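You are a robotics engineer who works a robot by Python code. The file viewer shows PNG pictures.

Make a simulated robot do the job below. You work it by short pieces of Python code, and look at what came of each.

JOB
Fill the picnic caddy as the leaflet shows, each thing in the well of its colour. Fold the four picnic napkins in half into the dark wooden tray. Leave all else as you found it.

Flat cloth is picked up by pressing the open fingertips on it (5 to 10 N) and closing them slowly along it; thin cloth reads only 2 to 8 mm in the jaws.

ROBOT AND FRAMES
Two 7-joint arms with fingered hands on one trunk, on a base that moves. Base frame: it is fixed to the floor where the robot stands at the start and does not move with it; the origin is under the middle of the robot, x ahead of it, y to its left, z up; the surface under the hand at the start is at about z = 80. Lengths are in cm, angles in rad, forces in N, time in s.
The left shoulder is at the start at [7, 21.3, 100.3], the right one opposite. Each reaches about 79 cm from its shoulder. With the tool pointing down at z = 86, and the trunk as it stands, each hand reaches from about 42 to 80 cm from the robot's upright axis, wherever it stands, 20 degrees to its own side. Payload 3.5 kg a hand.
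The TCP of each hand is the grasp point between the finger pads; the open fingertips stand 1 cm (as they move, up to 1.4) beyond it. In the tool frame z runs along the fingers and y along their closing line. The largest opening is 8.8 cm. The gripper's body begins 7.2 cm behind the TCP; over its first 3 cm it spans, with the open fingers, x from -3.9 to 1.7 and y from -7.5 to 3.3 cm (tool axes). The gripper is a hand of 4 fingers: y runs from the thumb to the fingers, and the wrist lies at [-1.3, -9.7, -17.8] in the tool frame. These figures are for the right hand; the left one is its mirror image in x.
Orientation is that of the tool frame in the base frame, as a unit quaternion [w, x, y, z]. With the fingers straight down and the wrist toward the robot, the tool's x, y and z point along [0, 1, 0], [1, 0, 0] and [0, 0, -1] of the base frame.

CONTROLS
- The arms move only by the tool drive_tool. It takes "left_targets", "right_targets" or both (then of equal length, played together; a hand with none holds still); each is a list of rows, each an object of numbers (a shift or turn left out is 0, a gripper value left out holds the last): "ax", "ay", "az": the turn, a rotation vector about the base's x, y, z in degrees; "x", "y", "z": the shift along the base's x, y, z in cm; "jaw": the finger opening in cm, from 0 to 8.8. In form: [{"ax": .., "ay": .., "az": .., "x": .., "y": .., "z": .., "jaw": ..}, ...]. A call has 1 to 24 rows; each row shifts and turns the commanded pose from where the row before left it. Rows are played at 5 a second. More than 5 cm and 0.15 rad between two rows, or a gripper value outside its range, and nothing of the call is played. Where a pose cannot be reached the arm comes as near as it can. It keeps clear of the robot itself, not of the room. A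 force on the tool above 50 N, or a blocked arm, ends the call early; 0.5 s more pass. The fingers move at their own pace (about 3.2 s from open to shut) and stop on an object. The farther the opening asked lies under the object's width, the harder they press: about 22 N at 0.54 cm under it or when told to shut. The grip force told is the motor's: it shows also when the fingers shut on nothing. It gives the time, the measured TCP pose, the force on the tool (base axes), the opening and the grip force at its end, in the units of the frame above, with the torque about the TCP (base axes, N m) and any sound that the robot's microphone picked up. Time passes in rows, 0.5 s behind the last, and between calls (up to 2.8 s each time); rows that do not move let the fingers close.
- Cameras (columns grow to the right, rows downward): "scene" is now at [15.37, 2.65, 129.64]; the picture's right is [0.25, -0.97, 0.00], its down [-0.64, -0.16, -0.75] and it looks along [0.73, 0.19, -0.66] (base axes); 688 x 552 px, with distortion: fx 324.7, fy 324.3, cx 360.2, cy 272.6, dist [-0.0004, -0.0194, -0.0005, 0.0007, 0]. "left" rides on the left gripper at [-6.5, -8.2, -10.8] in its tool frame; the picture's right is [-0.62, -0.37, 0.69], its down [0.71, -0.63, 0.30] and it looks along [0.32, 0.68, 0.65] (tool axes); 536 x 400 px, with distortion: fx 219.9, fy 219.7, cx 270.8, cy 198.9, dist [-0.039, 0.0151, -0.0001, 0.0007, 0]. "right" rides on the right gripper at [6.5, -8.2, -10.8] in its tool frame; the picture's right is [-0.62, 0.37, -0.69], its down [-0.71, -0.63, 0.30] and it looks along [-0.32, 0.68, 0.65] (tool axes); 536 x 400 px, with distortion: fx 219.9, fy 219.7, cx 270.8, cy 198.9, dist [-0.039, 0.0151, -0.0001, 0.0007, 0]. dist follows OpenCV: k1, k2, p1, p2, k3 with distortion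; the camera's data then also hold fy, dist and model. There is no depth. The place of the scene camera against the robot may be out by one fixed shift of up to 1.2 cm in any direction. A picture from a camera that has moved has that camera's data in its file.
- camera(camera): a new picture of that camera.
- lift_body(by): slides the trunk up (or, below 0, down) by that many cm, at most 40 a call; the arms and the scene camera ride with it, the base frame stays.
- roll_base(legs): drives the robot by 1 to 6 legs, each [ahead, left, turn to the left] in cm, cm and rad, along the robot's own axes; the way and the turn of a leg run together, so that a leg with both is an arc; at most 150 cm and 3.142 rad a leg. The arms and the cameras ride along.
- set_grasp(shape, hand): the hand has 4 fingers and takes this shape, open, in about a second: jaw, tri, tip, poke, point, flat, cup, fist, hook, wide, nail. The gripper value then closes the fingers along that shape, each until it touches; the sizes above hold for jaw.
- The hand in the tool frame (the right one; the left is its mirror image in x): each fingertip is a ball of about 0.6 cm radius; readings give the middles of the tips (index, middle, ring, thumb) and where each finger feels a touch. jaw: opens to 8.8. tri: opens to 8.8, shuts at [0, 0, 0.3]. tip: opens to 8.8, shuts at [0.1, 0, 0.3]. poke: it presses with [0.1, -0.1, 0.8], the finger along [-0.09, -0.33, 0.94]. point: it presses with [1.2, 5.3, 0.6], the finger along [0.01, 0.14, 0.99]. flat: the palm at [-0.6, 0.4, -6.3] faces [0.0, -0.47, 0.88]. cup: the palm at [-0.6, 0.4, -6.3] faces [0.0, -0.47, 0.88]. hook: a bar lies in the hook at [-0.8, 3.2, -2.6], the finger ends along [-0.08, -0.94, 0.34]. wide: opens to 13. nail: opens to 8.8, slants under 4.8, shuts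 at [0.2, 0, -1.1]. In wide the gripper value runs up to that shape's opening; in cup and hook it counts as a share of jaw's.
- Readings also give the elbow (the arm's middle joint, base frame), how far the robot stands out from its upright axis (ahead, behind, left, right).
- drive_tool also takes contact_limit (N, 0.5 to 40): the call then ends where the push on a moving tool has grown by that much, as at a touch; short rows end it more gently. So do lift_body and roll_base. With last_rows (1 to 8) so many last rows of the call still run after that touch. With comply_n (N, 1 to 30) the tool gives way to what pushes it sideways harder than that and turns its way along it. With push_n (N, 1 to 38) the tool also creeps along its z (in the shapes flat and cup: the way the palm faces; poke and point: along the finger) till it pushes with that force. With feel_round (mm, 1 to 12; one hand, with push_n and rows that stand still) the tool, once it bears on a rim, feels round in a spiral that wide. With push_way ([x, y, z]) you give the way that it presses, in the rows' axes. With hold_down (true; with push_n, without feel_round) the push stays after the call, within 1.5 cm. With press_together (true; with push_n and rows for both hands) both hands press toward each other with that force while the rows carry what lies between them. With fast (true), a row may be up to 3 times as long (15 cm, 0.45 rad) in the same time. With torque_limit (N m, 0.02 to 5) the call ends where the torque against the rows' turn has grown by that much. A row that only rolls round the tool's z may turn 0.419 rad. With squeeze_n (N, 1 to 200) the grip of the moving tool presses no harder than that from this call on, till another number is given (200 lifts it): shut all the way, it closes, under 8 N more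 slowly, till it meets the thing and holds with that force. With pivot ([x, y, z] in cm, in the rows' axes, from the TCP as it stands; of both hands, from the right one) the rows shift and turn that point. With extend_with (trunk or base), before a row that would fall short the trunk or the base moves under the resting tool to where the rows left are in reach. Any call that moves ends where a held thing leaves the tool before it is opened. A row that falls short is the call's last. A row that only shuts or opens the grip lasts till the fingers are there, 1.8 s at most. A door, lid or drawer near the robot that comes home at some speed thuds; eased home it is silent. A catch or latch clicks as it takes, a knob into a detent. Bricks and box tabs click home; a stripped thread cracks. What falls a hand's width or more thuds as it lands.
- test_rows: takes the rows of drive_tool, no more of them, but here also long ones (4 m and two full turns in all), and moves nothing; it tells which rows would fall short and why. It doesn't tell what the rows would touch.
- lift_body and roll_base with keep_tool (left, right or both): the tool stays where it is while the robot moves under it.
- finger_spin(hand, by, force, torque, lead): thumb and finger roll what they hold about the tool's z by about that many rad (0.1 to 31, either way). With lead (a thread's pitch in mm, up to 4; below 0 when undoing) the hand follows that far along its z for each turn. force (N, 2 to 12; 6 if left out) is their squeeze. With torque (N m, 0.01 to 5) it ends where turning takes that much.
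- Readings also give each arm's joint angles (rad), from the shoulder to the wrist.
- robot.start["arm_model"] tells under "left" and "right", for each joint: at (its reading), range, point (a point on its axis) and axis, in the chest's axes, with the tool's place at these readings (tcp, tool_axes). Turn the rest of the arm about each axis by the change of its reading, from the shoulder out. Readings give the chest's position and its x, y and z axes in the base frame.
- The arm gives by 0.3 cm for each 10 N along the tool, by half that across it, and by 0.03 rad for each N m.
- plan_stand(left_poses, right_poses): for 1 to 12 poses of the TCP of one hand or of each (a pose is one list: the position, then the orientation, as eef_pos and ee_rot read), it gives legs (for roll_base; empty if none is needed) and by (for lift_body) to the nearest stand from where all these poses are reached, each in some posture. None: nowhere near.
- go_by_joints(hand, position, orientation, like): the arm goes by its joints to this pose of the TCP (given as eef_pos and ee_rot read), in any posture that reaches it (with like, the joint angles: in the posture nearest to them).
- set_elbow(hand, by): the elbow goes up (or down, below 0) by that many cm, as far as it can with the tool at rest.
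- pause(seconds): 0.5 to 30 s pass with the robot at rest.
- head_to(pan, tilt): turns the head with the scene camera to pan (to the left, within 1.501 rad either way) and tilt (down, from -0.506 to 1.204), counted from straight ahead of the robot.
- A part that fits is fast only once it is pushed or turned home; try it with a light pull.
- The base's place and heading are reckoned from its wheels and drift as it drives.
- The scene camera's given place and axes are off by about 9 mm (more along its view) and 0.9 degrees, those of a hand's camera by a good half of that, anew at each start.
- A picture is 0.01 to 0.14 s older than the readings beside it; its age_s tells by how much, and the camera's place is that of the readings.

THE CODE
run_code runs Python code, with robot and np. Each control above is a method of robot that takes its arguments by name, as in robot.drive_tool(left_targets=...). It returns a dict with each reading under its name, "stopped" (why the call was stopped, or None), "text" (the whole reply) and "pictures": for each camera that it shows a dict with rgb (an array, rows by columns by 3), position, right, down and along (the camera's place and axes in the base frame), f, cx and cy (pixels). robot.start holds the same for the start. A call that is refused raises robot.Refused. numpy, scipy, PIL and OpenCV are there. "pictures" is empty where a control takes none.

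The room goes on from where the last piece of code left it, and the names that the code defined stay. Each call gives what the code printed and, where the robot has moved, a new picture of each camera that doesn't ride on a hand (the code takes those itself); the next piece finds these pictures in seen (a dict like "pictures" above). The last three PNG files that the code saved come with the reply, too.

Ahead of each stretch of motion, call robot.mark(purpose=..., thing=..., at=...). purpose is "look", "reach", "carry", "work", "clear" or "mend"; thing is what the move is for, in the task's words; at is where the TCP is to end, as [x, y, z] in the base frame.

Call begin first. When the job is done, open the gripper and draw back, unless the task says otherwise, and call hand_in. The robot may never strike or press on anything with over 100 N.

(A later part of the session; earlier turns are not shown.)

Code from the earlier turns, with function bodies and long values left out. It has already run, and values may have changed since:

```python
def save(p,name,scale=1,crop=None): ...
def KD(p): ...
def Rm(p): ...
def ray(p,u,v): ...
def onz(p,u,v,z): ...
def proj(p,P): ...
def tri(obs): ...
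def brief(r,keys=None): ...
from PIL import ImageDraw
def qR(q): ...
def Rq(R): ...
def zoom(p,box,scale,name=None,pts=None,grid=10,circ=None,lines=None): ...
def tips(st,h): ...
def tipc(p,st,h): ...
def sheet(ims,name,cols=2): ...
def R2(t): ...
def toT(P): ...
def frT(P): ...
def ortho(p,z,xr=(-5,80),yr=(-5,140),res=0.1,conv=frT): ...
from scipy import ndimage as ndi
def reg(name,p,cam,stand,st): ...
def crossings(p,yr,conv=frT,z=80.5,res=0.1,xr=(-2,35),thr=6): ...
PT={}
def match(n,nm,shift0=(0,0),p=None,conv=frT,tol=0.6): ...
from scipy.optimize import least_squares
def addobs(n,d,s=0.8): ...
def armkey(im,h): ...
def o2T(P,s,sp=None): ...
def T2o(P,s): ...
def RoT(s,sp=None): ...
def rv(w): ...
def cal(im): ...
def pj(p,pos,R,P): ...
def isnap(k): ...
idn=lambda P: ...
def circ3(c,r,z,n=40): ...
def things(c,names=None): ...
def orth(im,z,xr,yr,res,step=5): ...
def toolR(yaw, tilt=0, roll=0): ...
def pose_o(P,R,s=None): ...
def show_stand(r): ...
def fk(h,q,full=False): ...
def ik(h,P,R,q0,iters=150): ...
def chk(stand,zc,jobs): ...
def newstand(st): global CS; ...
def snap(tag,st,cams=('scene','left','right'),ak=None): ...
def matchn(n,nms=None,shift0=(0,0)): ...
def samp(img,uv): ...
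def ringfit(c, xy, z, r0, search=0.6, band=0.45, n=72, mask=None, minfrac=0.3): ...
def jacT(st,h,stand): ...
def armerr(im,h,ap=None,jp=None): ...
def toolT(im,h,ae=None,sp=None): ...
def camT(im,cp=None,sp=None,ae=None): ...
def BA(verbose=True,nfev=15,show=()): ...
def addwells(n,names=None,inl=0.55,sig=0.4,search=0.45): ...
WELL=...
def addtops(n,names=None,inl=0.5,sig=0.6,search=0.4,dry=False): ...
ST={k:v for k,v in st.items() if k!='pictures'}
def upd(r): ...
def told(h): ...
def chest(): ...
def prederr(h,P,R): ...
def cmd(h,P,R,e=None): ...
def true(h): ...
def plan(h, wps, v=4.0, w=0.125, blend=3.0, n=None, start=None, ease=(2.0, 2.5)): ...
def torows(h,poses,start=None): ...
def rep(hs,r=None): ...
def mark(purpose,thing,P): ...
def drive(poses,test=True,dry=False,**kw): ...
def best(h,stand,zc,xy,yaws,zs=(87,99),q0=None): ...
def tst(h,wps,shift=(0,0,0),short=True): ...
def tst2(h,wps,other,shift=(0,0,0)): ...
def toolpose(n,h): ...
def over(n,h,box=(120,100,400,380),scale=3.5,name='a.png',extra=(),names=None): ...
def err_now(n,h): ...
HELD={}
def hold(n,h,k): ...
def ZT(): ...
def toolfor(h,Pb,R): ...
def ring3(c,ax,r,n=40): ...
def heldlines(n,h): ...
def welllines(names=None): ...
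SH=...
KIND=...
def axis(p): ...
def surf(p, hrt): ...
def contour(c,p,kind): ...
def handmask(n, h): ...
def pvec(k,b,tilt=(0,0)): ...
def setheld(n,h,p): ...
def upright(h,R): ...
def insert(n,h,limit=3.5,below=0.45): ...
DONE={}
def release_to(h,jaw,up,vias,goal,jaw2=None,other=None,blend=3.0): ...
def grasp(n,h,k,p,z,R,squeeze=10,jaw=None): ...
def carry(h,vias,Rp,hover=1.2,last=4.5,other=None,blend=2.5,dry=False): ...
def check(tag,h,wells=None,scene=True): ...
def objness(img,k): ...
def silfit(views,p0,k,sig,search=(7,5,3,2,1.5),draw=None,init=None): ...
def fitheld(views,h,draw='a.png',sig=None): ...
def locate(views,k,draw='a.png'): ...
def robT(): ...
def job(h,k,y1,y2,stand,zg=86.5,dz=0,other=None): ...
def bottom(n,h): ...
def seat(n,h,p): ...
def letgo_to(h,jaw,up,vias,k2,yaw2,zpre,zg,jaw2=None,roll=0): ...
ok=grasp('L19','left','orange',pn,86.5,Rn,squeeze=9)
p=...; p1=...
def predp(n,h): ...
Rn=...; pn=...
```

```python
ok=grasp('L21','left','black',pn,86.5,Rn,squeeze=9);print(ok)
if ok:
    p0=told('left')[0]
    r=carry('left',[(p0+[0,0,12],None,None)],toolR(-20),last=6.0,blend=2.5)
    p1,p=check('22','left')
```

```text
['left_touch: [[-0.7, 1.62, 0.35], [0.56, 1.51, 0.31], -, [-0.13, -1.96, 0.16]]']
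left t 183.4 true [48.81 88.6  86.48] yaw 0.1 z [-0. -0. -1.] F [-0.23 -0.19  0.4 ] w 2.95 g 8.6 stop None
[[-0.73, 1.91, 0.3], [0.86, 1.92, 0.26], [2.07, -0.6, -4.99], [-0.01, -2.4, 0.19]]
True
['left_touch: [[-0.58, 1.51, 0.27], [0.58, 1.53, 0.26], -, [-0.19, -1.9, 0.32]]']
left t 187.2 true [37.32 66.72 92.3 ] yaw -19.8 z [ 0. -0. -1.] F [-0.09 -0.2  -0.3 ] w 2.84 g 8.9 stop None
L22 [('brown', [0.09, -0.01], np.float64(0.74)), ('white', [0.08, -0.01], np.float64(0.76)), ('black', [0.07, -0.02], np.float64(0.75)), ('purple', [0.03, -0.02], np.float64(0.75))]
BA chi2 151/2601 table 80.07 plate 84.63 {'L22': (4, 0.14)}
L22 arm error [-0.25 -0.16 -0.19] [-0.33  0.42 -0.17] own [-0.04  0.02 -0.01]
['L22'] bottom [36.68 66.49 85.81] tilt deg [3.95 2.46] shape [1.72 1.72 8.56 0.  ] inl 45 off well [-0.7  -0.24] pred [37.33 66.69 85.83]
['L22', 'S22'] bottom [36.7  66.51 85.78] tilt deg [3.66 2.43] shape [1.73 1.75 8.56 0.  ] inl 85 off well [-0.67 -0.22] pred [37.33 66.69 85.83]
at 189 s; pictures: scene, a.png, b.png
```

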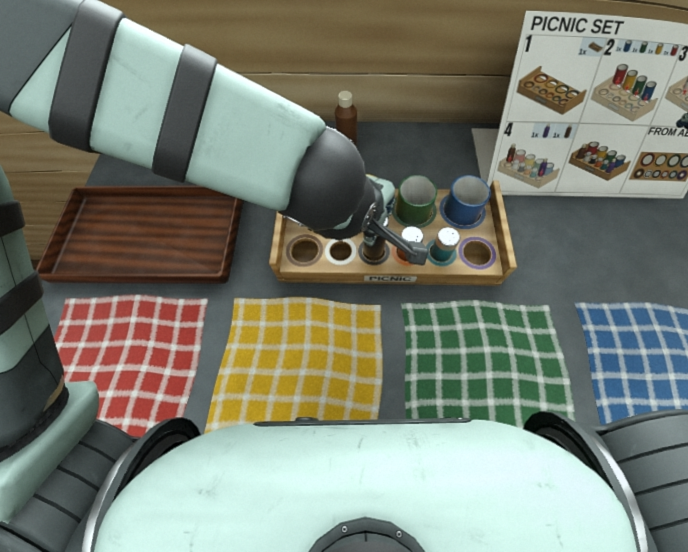

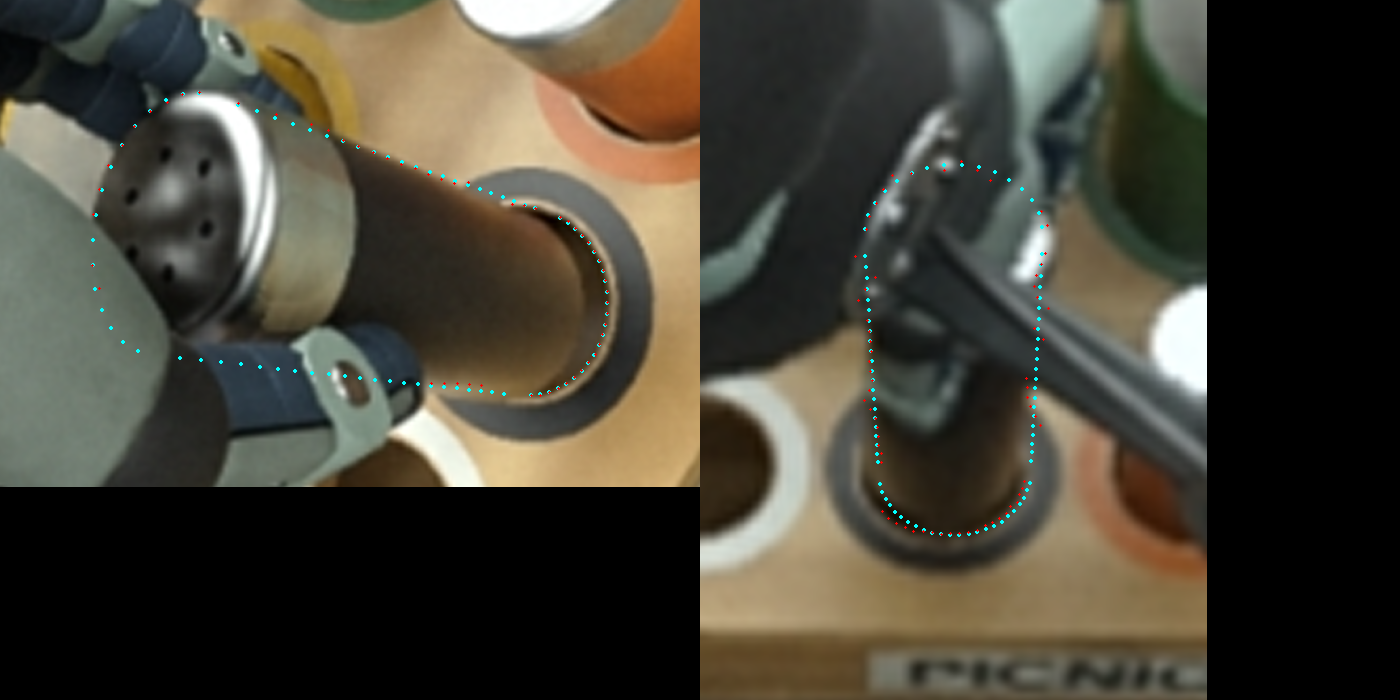

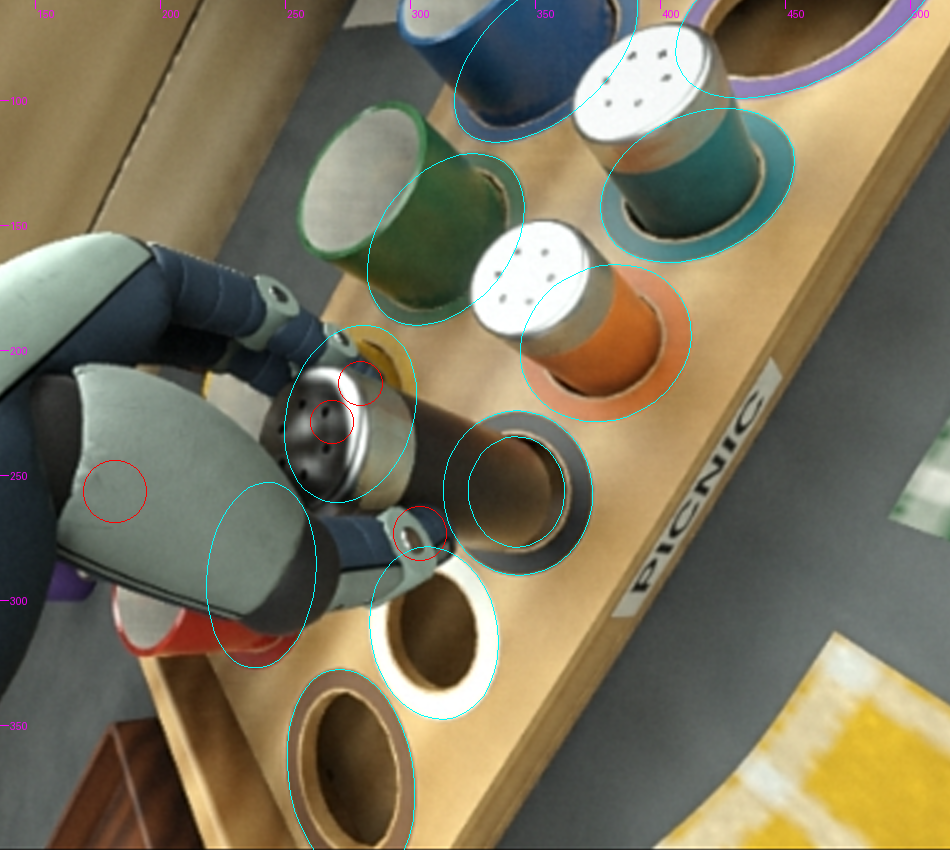

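```python
_obj=objness
def plainfit(n,h,draw='a.png',search=(2.5,2,1.5),init=None):
    # edges of either sign, close to the predicted outline
    k=HELD[h]['k'];p0=predp(n,h);p=p0.copy() if init is None else init.copy();sig=np.array([.4,.4,.08,.04,.04,.02,.02,.04,.04]);c=cal(n);R=Rm(c).T;img=np.asarray(c['rgb'],float);m=handmask(n,h)
    for s in search:
        pts,uv,nr=contour(c,p,KIND[k]);d=np.arange(-s-1.5,s+1.51,0.25);dd=d[6:-6]
        gg=np.nan_to_num(np.linalg.norm(ndi.gaussian_filter1d(samp(img,uv[:,None]+d[None,:,None]*nr[:,None]),2.5,axis=1,order=1),axis=2))[:,6:-6]
        pk=np.where((gg==ndi.maximum_filter1d(gg,5,axis=1)),gg,0);pk[:,0]=pk[:,-1]=0
        j=(pk**0.5*np.exp(-0.5*(dd/(s*0.7))**2)).argmax(1);ok=pk[np.arange(len(j)),j]>0.6
        ui=uv.round().astype(int);ok&=~m[ui[:,1],ui[:,0]];E=(uv+dd[j][:,None]*nr)[ok]
        def f(q):
            e=((pj(c,np.array(c['position']),R,surf(q,pts[ok]))-E)*nr[ok]).sum(1)/0.5
            return np.r_[np.sign(e)*np.sqrt(np.log1p(e**2))*0.6,(q-p0)/sig]
        o=least_squares(f,p,x_scale=sig);p=o.x
    uv=contour(c,p,KIND[k])[1];lo=uv.min(0)-15;hi=uv.max(0)+15;sc=1000/(hi-lo).max()
    cc=dict(c);cc['rgb']=(255*(img/255)**0.7).astype(np.uint8)
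    im=zoom(cc,(lo[0],lo[1],hi[0],hi[1]),sc,grid=10);dr=ImageDraw.Draw(im)
    for u,v in (uv-lo)*sc: dr.ellipse([u-1.5,v-1.5,u+1.5,v+1.5],fill=(0,255,255))
    for u,v in (E-lo)*sc: dr.ellipse([u-1,v-1,u+1,v+1],fill=(255,0,0))
    im.save(draw);print('plain',p[:3],'tilt',np.degrees(p[3:5]),'inl',(np.abs(o.fun[:-9])<0.6).sum(),'off well',p[:2]-WELL[k],'pred',p0[:3]);return p
p=plainfit('L22','left')
```

```text
plain [37.28 66.74 85.8 ] tilt [-1.   -0.44] inl 40 off well [-0.1   0.02] pred [37.33 66.69 85.83]
at 189 s; pictures: a.png
```

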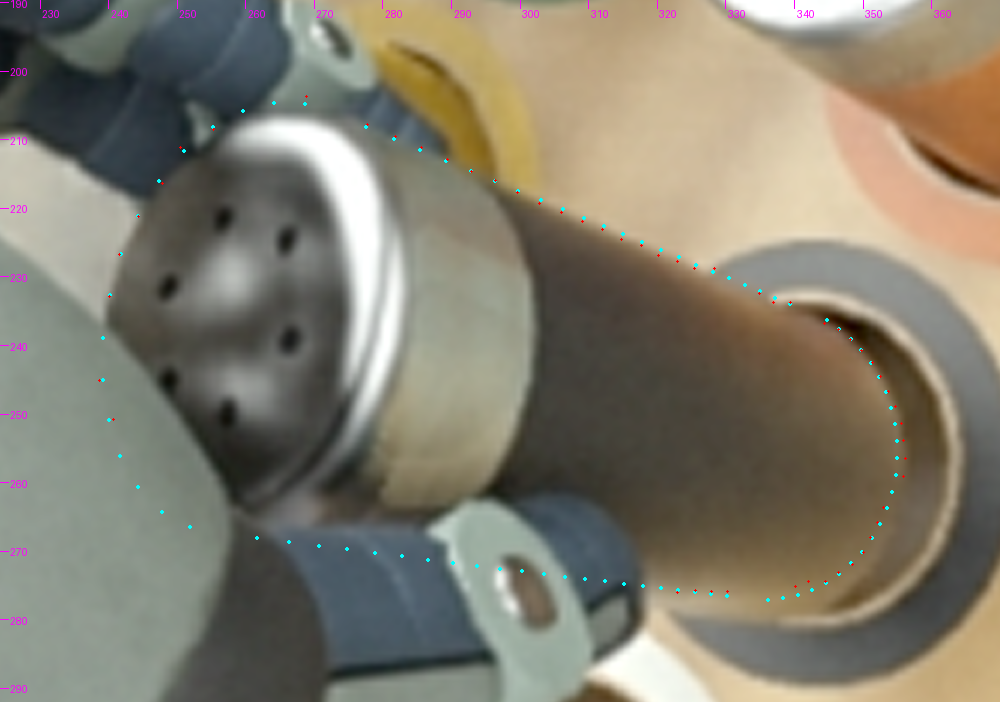

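```python
if seat('L22','left',0.7*p+0.3*predp('L22','left')):
    Rn=letgo_to('left',5.3,7,[],'white',-48,90.8,86.5)
    snap('23',ST,('scene','left'));pn=locate(['L23'],'white')
    over('L23','left',box=(150,100,480,400),scale=3,names=['white','brown'],name='b.png',extra=[np.array([[51.45,83.55,87.8],[51.45,82.3,87.8],[45,82.4,87.8]])])
    print(ST['left_fingertips'])
```

```text
['left_touch: [[-0.62, 1.51, 0.3], [0.64, 1.52, 0.33], -, [-0.05, -2.04, 0.37]]']
left t 193.1 true [37.52 66.76 87.7 ] yaw -19.8 z [-0.02 -0.01 -1.  ] F [ 1.31 -0.36  0.5 ] w 2.77 g 9.3 stop stopped in row 14 (left hand): the force on the tool changed by as much as was asked; the commanded pose now lies on the row's line, as far along as the tool got
bottom now [37.42 66.72 81.21] off [ 0.04 -0.  ] stopped in row 14 (left hand): the force on the tool changed by as much as was asked; the commanded pose now lies on the row's line, as far along as the tool got
left t 195.6 true [37.51 66.76 87.68] yaw -19.8 z [-0.02 -0.01 -1.  ] F [ 0.23 -0.45  0.1 ] w 5.26 g 0.0 stop None
left t 199.4 true [55.26 82.47 90.87] yaw -48.1 z [-0.   -0.01 -1.  ] F [-0.02 -0.14  0.3 ] w 5.22 g 0.1 stop None
white at [55.38 82.49 80.02] shape [1.81 1.81 8.5  0.  ] inl 62 was [55.3  82.43 88.65] tool [55.26 82.47 90.87]
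[[-0.76, 3.25, 0.5], [0.69, 3.17, 0.26], [2.08, -0.66, -4.58], [0.0, -3.35, 0.27]]
at 201 s; pictures: scene, a.png, b.png
```

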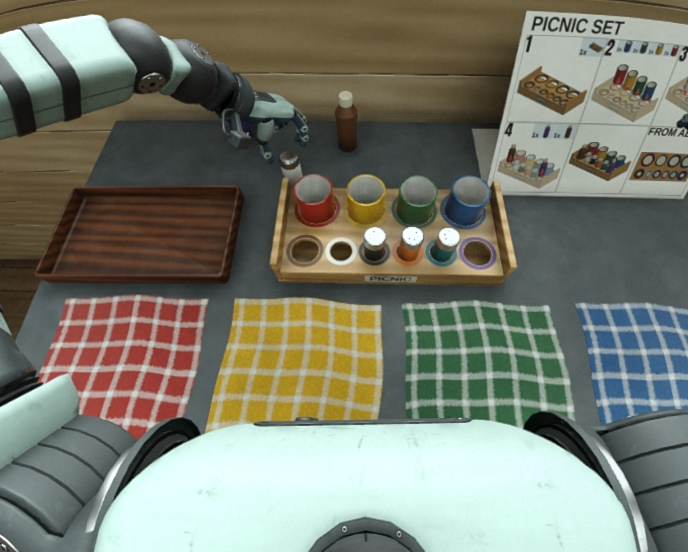

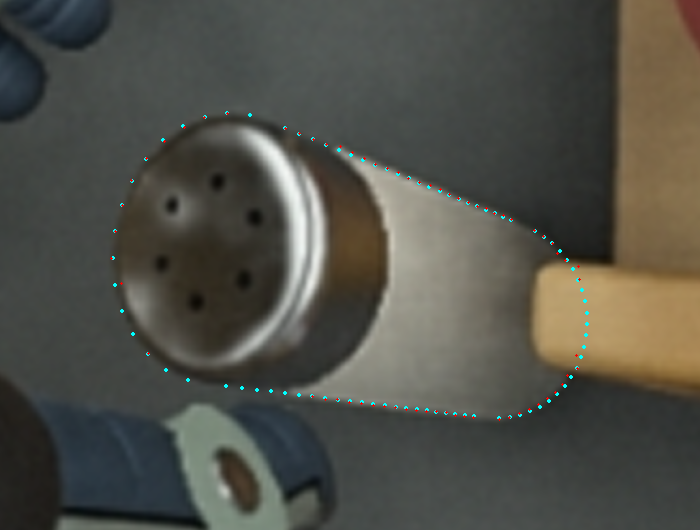

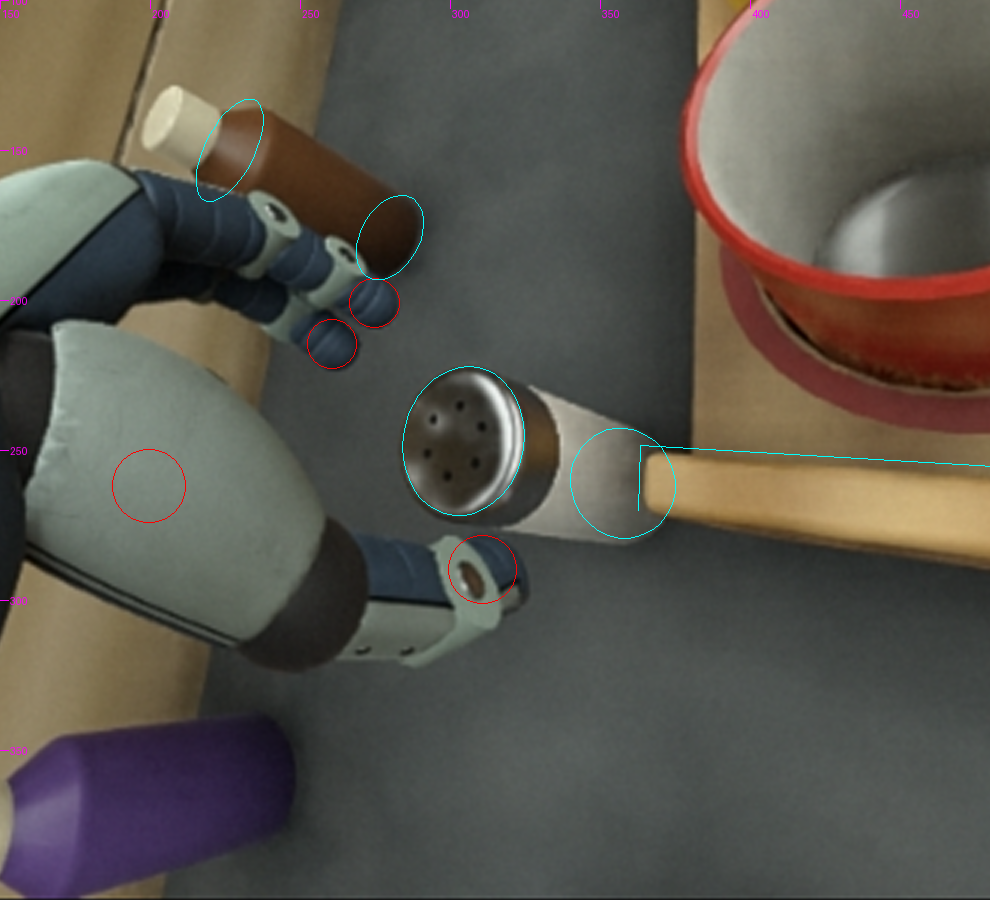

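```python
ok=grasp('L23','left','white',pn,86.5,Rn,squeeze=9);print(ok)
if ok:
    p0=told('left')[0]
    r=carry('left',[(p0+[0,0,13],None,None)],toolR(-22),last=7.0,blend=2.0)
    p1,p=check('24','left');p2=plainfit('L24','left','c.png')
```

```text
['left_touch: [[-0.64, 1.6, 0.29], [0.52, 1.64, 0.35], -, [0.03, -1.88, 0.29]]']
left t 204.8 true [55.31 82.48 86.43] yaw -48.0 z [ 0. -0. -1.] F [ 0.37 -0.47  0.9 ] w 2.84 g 8.7 stop None
[[-0.85, 1.86, 0.38], [0.69, 2.02, 0.27], [2.08, -0.56, -5.05], [-0.03, -2.31, 0.31]]
True
['left_touch: [[-0.61, 1.59, 0.36], [0.52, 1.54, 0.29], -, [0.0, -1.92, 0.17]]']
left t 208.8 true [37.45 72.49 92.2 ] yaw -22.1 z [-0.01  0.01 -1.  ] F [ 0.27 -0.81 -0.8 ] w 2.88 g 8.6 stop None
L24 [('brown', [0.06, 0.01], np.float64(0.75)), ('white', [0.07, 0.02], np.float64(0.75))]
BA chi2 151/2611 table 80.07 plate 84.63 {'L24': (2, 0.13)}
L24 arm error [-0.23 -0.18 -0.18] [-0.34  0.38 -0.19] own [-0.03 -0.01 -0.01]
['L24'] bottom [37.3  72.6  85.79] tilt deg [-0.6  -1.14] shape [1.79 1.75 8.55 0.  ] inl 43 off well [-0.21  0.07] pred [37.37 72.58 85.77]
['L24', 'S24'] bottom [37.3  72.59 85.81] tilt deg [-1.26 -1.21] shape [1.78 1.73 8.55 0.  ] inl 86 off well [-0.21  0.06] pred [37.37 72.58 85.77]
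plain [37.27 72.62 85.79] tilt [ 0.26 -1.31] inl 51 off well [-0.24  0.09] pred [37.37 72.58 85.77]
at 211 s; pictures: scene, a.png, b.png, c.png
```

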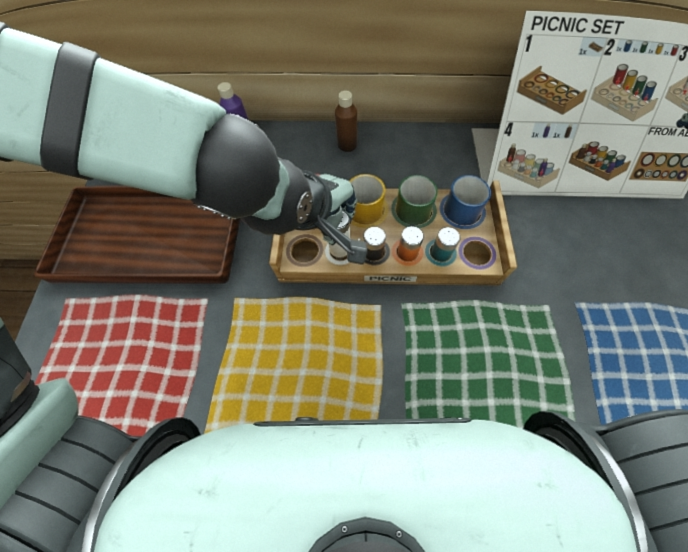

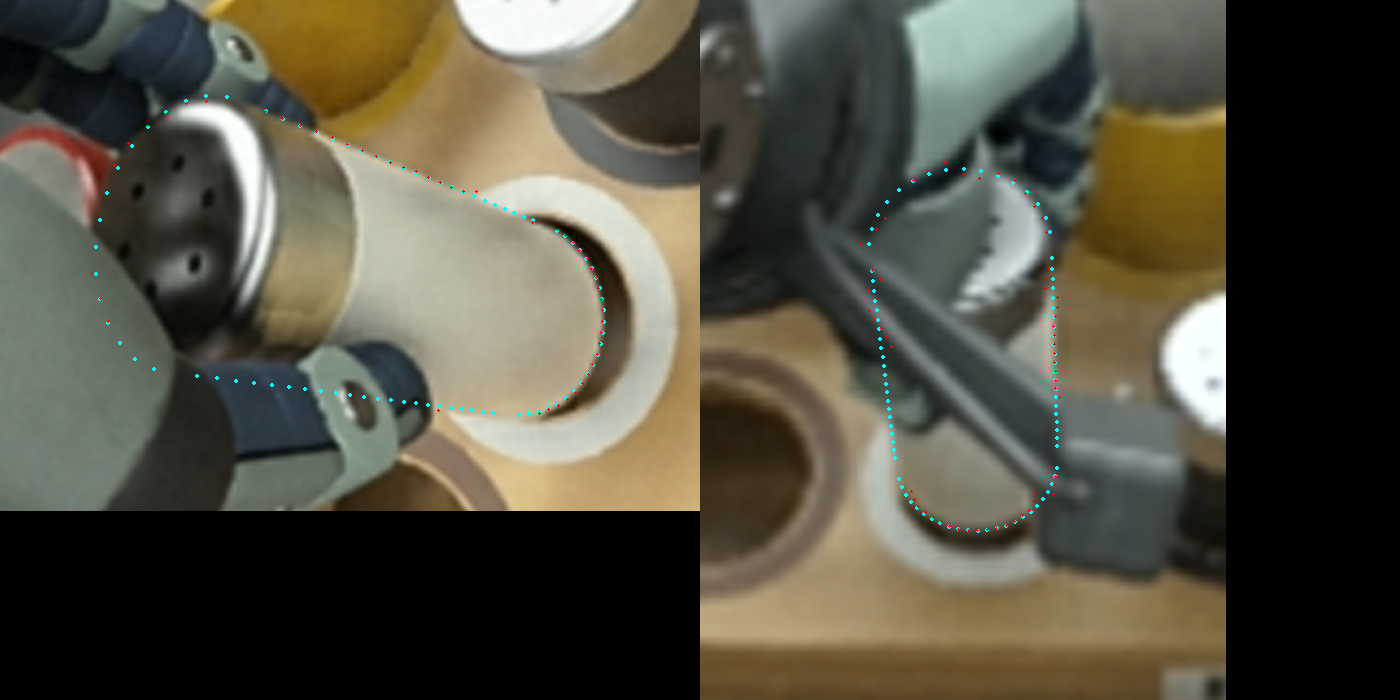

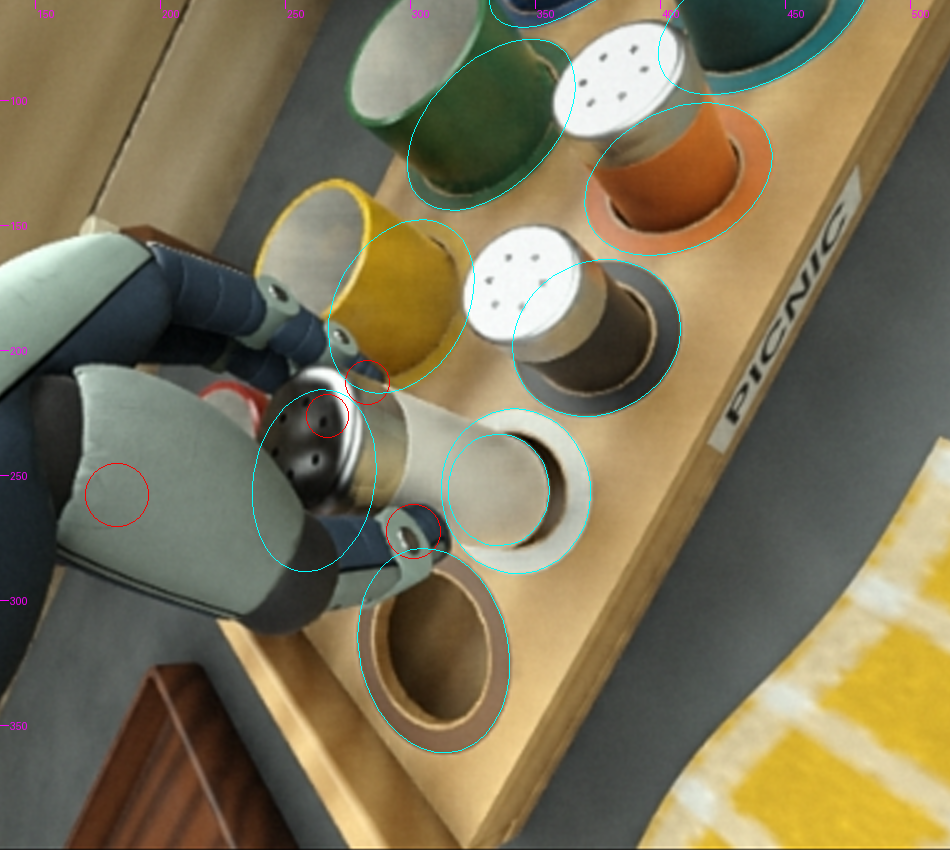

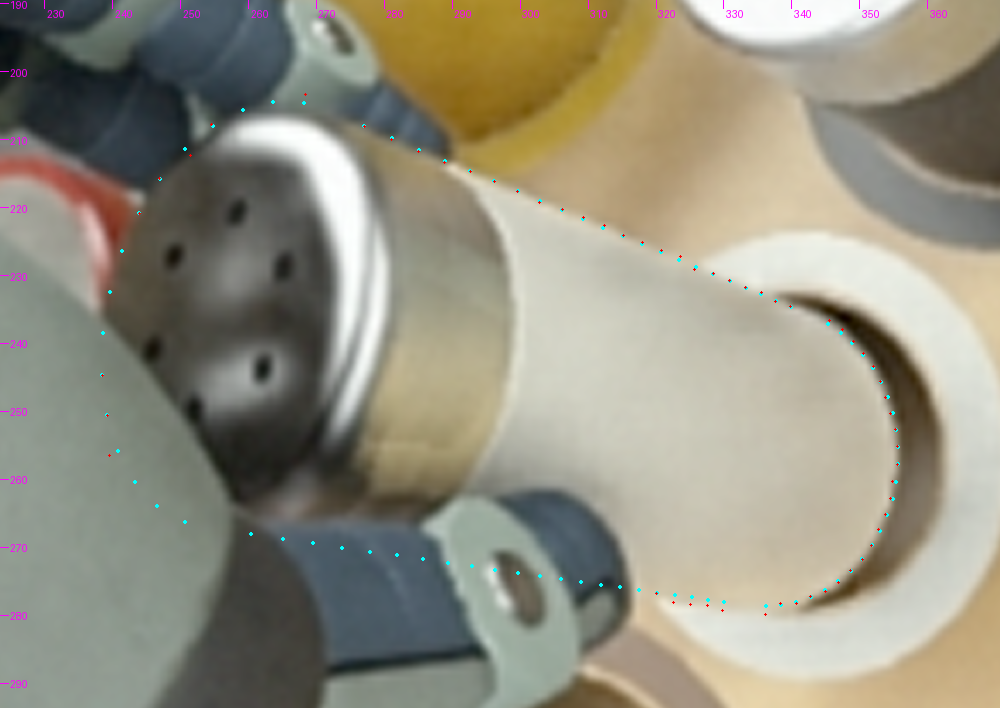

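```python
SH['bottle']=dict(rb=2.2,rt=2.25,H=9.3,ri=0)
if seat('L24','left',(p+p1+p2)/3):
    Rn=letgo_to('left',5.3,7,[([55,86,97.5],toolR(-8))],'purple',2,94.3,88.3,jaw2=6.8)
    snap('25',ST,('scene','left'));addtops('L25',['purple'],dry=True);pn=locate(['L25'],'purple')
    print(ST['left_fingertips'],ST['left_joint angles'])
```

```text
['left_touch: [[-0.65, 1.55, 0.32], [0.59, 1.65, 0.25], -, [-0.07, -1.95, 0.23]]']
left t 214.9 true [37.75 72.54 87.67] yaw -21.9 z [-0.01 -0.01 -1.  ] F [ 0.19 -0.23  0.5 ] w 2.81 g 8.8 stop stopped in row 14 (left hand): the force on the tool changed by as much as was asked; the commanded pose now lies on the row's line, as far along as the tool got
bottom now [37.62 72.52 81.26] off [ 0.11 -0.01] stopped in row 14 (left hand): the force on the tool changed by as much as was asked; the commanded pose now lies on the row's line, as far along as the tool got
left t 217.2 true [37.74 72.55 87.63] yaw -21.9 z [-0.01 -0.01 -1.  ] F [ 0.47 -0.27  0.2 ] w 5.36 g 0.0 stop None
left t 222.1 true [69.98 95.46 94.27] yaw 2.2 z [-0.   -0.01 -1.  ] F [ 0.19 -0.23  0.6 ] w 6.91 g 0.0 stop None
L25 [('purple', [-0.0, -0.08], np.float64(1.29), np.float64(0.89))]
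purple at [70.11 95.58 80.03] shape [2.33 2.33 9.3  0.  ] inl 67 was [69.97 95.55 92.49] tool [69.98 95.46 94.27]
[[-0.65, 3.83, 0.47], [0.64, 3.94, 0.33], [2.13, -0.61, -4.71], [0.01, -4.06, 0.37]] [1.965, 0.23, 0.59, 0.679, 0.616, -0.511, -0.688]
at 224 s; pictures: scene, a.png
```

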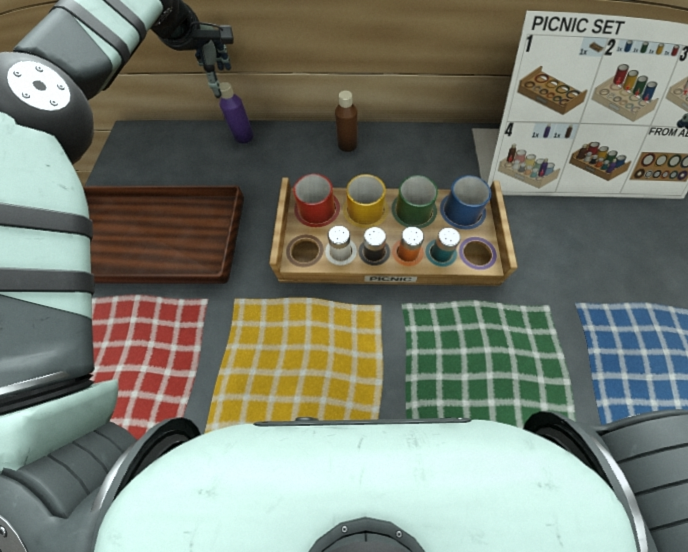

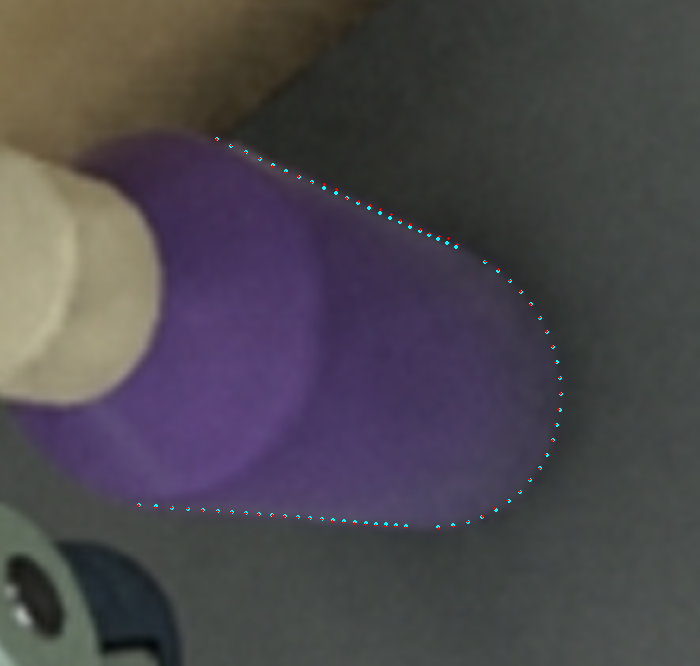

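```python
SH['bottle']=dict(rb=2.25,rt=2.25,H=9.2,ri=0)
pn[:2]=(pn[:2]+np.array([69.97,95.47]))/2
ok=grasp('L25','left','purple',pn,88.4,Rn,squeeze=10);print(ok)
if ok:
    p0=told('left')[0]
    r=carry('left',[(p0+[0,0,3.5],None,None),([60,87,100.3],toolR(-8),None)],toolR(-48),last=6.5,blend=2.2)
    p1,p=check('26','left');p2=plainfit('L26','left','c.png')
```

```text
['left_touch: [[-0.57, 2.08, 0.34], [0.57, 1.91, 0.31], -, [-0.09, -2.48, 0.21]]']
left t 228.3 true [69.98 95.56 88.4 ] yaw 2.2 z [ 0. -0. -1.] F [ 0.11 -0.3   0.2 ] w 3.78 g 9.9 stop None
[[-0.82, 2.25, 0.34], [0.73, 2.21, 0.31], [2.09, -0.6, -5.06], [0.02, -2.91, 0.15]]
True
['left_touch: [[-0.51, 1.92, 0.23], [0.64, 1.75, 0.36], -, [0.01, -2.5, 0.24]]']
left t 234.1 true [36.98 48.79 94.27] yaw -48.2 z [-0.  0. -1.] F [ 0.05 -0.22 -1.3 ] w 3.74 g 10.5 stop None
L26 [('purple', [-0.01, 0.03], np.float64(0.67))]
BA chi2 151/2619 table 80.07 plate 84.63 {'L26': (1, 0.06)}
L26 arm error [-0.24 -0.18 -0.15] [-0.31  0.42 -0.22] own [ 0.   -0.02  0.  ]
['L26'] bottom [36.87 48.97 85.93] tilt deg [ 0.88 -1.39] shape [2.29 2.26 9.2  0.  ] inl 42 off well [-0.09  0.13] pred [36.95 48.77 85.91]
['L26', 'S26'] bottom [36.82 48.95 86.02] tilt deg [-0.3  -0.79] shape [2.25 2.25 9.2  0.  ] inl 89 off well [-0.14  0.1 ] pred [36.95 48.77 85.91]
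plain [36.99 48.78 85.89] tilt [ 0.09 -0.31] inl 32 off well [ 0.03 -0.07] pred [36.95 48.77 85.91]
at 236 s; pictures: scene, a.png, b.png, c.png
```

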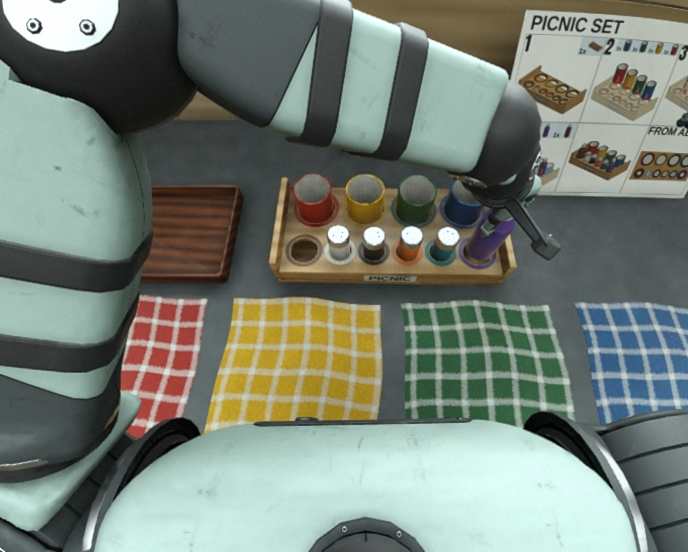

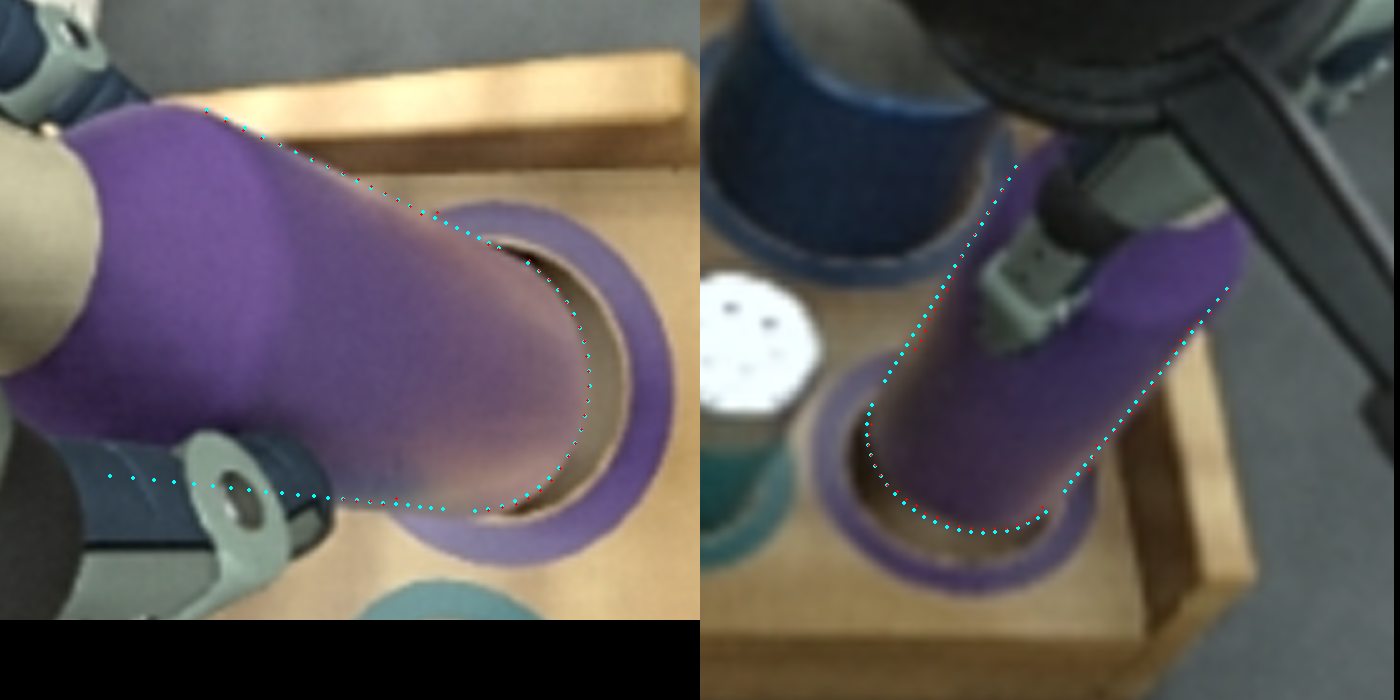

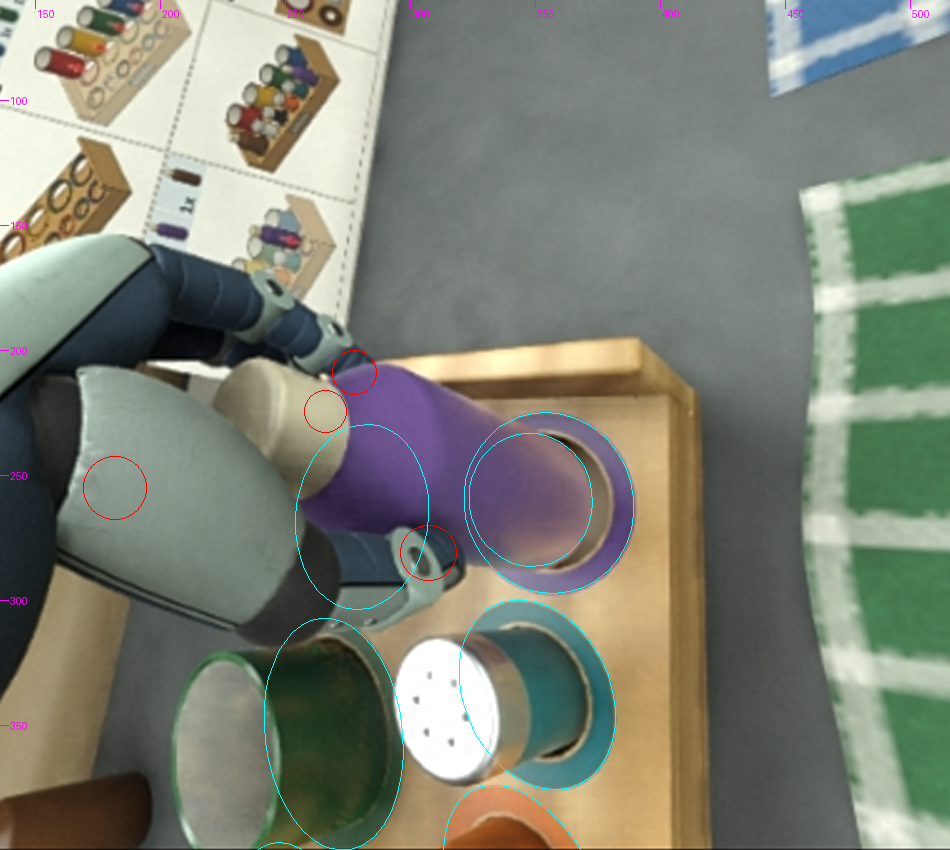

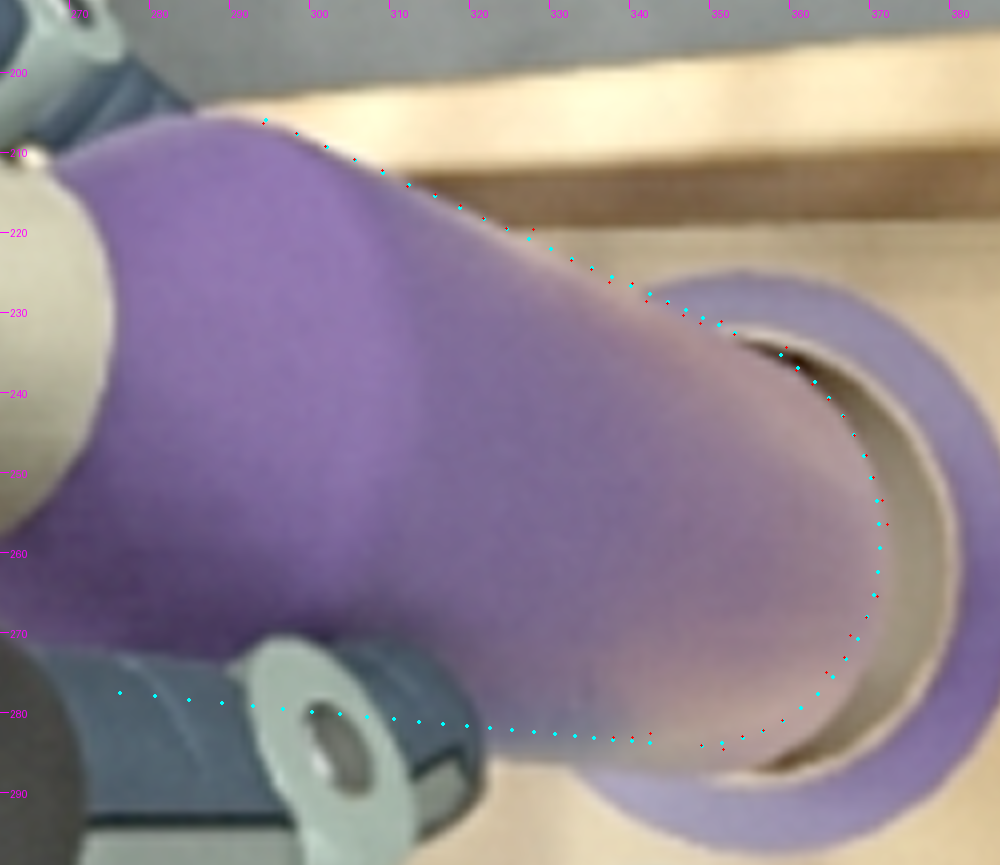

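```python
if seat('L26','left',(p+p1)/2):
    Rn=letgo_to('left',6.5,8.5,[],'brown',-14,94.3,88.4,jaw2=None)
    snap('27',ST,('scene','left'));addtops('L27',['brown'],dry=True);pn=locate(['L27'],'brown')
    print(ST['left_fingertips'],ST['left_joint angles'])
```

```text
['left_touch: [[-0.61, 1.87, 0.39], [0.6, 1.77, 0.41], -, [0.03, -2.47, 0.32]]']
left t 240.4 true [37.1  48.84 89.57] yaw -48.2 z [ 0.01 -0.01 -1.  ] F [ 0.72 -0.58  0.3 ] w 3.71 g 9.7 stop stopped in row 14 (left hand): the force on the tool changed by as much as was asked; the commanded pose now lies on the row's line, as far along as the tool got
bottom now [37.07 48.89 81.26] off [0.11 0.04] stopped in row 14 (left hand): the force on the tool changed by as much as was asked; the commanded pose now lies on the row's line, as far along as the tool got
left t 242.7 true [37.1  48.86 89.58] yaw -48.2 z [ 0.01 -0.01 -1.  ] F [ 0.34 -0.11  0.5 ] w 6.52 g 0.0 stop None
left t 247.6 true [67.08 71.82 94.25] yaw -13.9 z [ 0. -0. -1.] F [ 0.33 -0.25  0.  ] w 6.52 g 0.1 stop None
L27 [('brown', [-0.04, -0.04], np.float64(1.28), np.float64(0.89))]
brown at [67.29 71.82 80.02] shape [2.31 2.3  9.2  0.  ] inl 66 was [67.14 71.77 92.55] tool [67.08 71.82 94.25]
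[[-0.66, 3.83, 0.29], [0.71, 3.89, 0.34], [2.05, -0.56, -4.68], [-0.01, -4.08, 0.31]] [1.995, -0.108, 0.702, 0.761, 0.627, -0.454, -0.571]
at 249 s; pictures: scene, a.png
```

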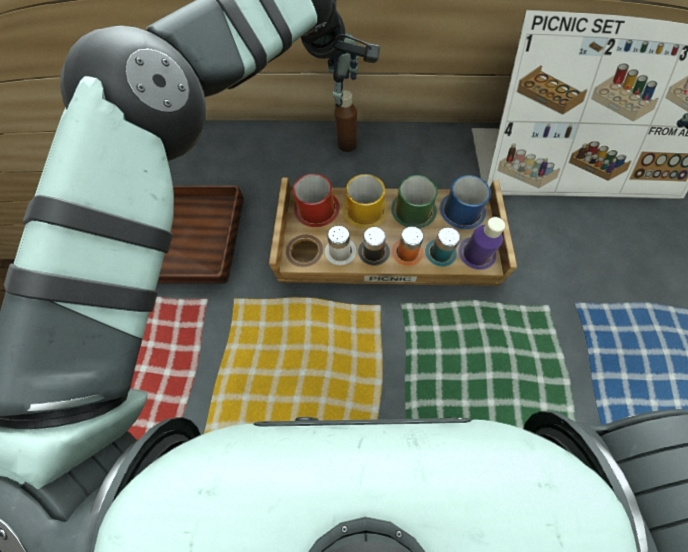

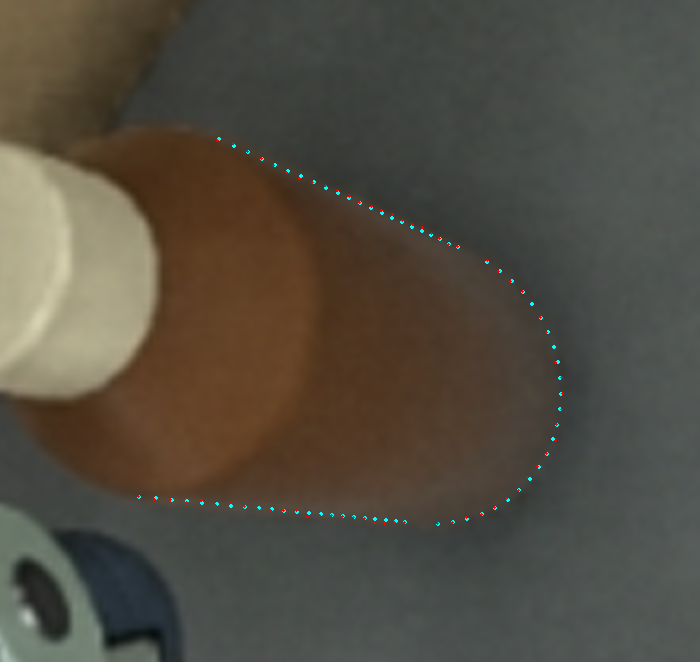

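```python
pn[:2]=(pn[:2]+np.array([67.10,71.73]))/2
ok=grasp('L27','left','brown',pn,88.4,Rn,squeeze=10);print(ok)
if ok:
    p0=told('left')[0]
    r=carry('left',[(p0+[0,0,3.5],None,None),([60,73.5,100.5],toolR(-19),None)],toolR(-33),last=6.8,blend=1.8)
    p1,p=check('28','left');p2=plainfit('L28','left','c.png')
```

```text
['left_touch: [[-0.59, 2.05, 0.33], [0.59, 2.1, 0.3], -, [0.07, -2.3, 0.3]]']
left t 253.4 true [67.05 71.76 88.39] yaw -13.9 z [ 0. -0. -1.] F [ 0.77 -0.16  0.3 ] w 3.78 g 10.1 stop None
[[-0.71, 2.4, 0.34], [0.62, 2.5, 0.36], [2.1, -0.63, -5.11], [0.11, -2.74, 0.29]]
True
['left_touch: [[-0.61, 2.13, 0.3], [0.62, 2.08, 0.31], -, [0.01, -2.29, 0.21]]']
left t 258.2 true [37.68 78.89 94.13] yaw -33.0 z [-0.  0. -1.] F [-0.14  0.02 -1.9 ] w 3.78 g 10.1 stop None
L28 [('brown', [0.06, 0.06], np.float64(0.69))]
BA chi2 152/2627 table 80.05 plate 84.61 {'L28': (1, 0.17)}
L28 arm error [-0.18 -0.22 -0.15] [-0.35  0.29 -0.17] own [-0.02 -0.03 -0.01]
['L28'] bottom [37.89 78.64 85.76] tilt deg [-6.56  0.43] shape [2.24 2.27 9.2  0.  ] inl 20 off well [ 0.22 -0.2 ] pred [37.72 78.86 85.75]
['L28', 'S28'] bottom [37.86 78.7  85.76] tilt deg [ 0.76 -1.73] shape [2.27 2.26 9.2  0.  ] inl 45 off well [ 0.18 -0.14] pred [37.72 78.86 85.75]
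plain [37.79 79.   85.76] tilt [ 1.18 -1.19] inl 37 off well [0.11 0.16] pred [37.72 78.86 85.75]
at 260 s; pictures: scene, a.png, b.png, c.png
```

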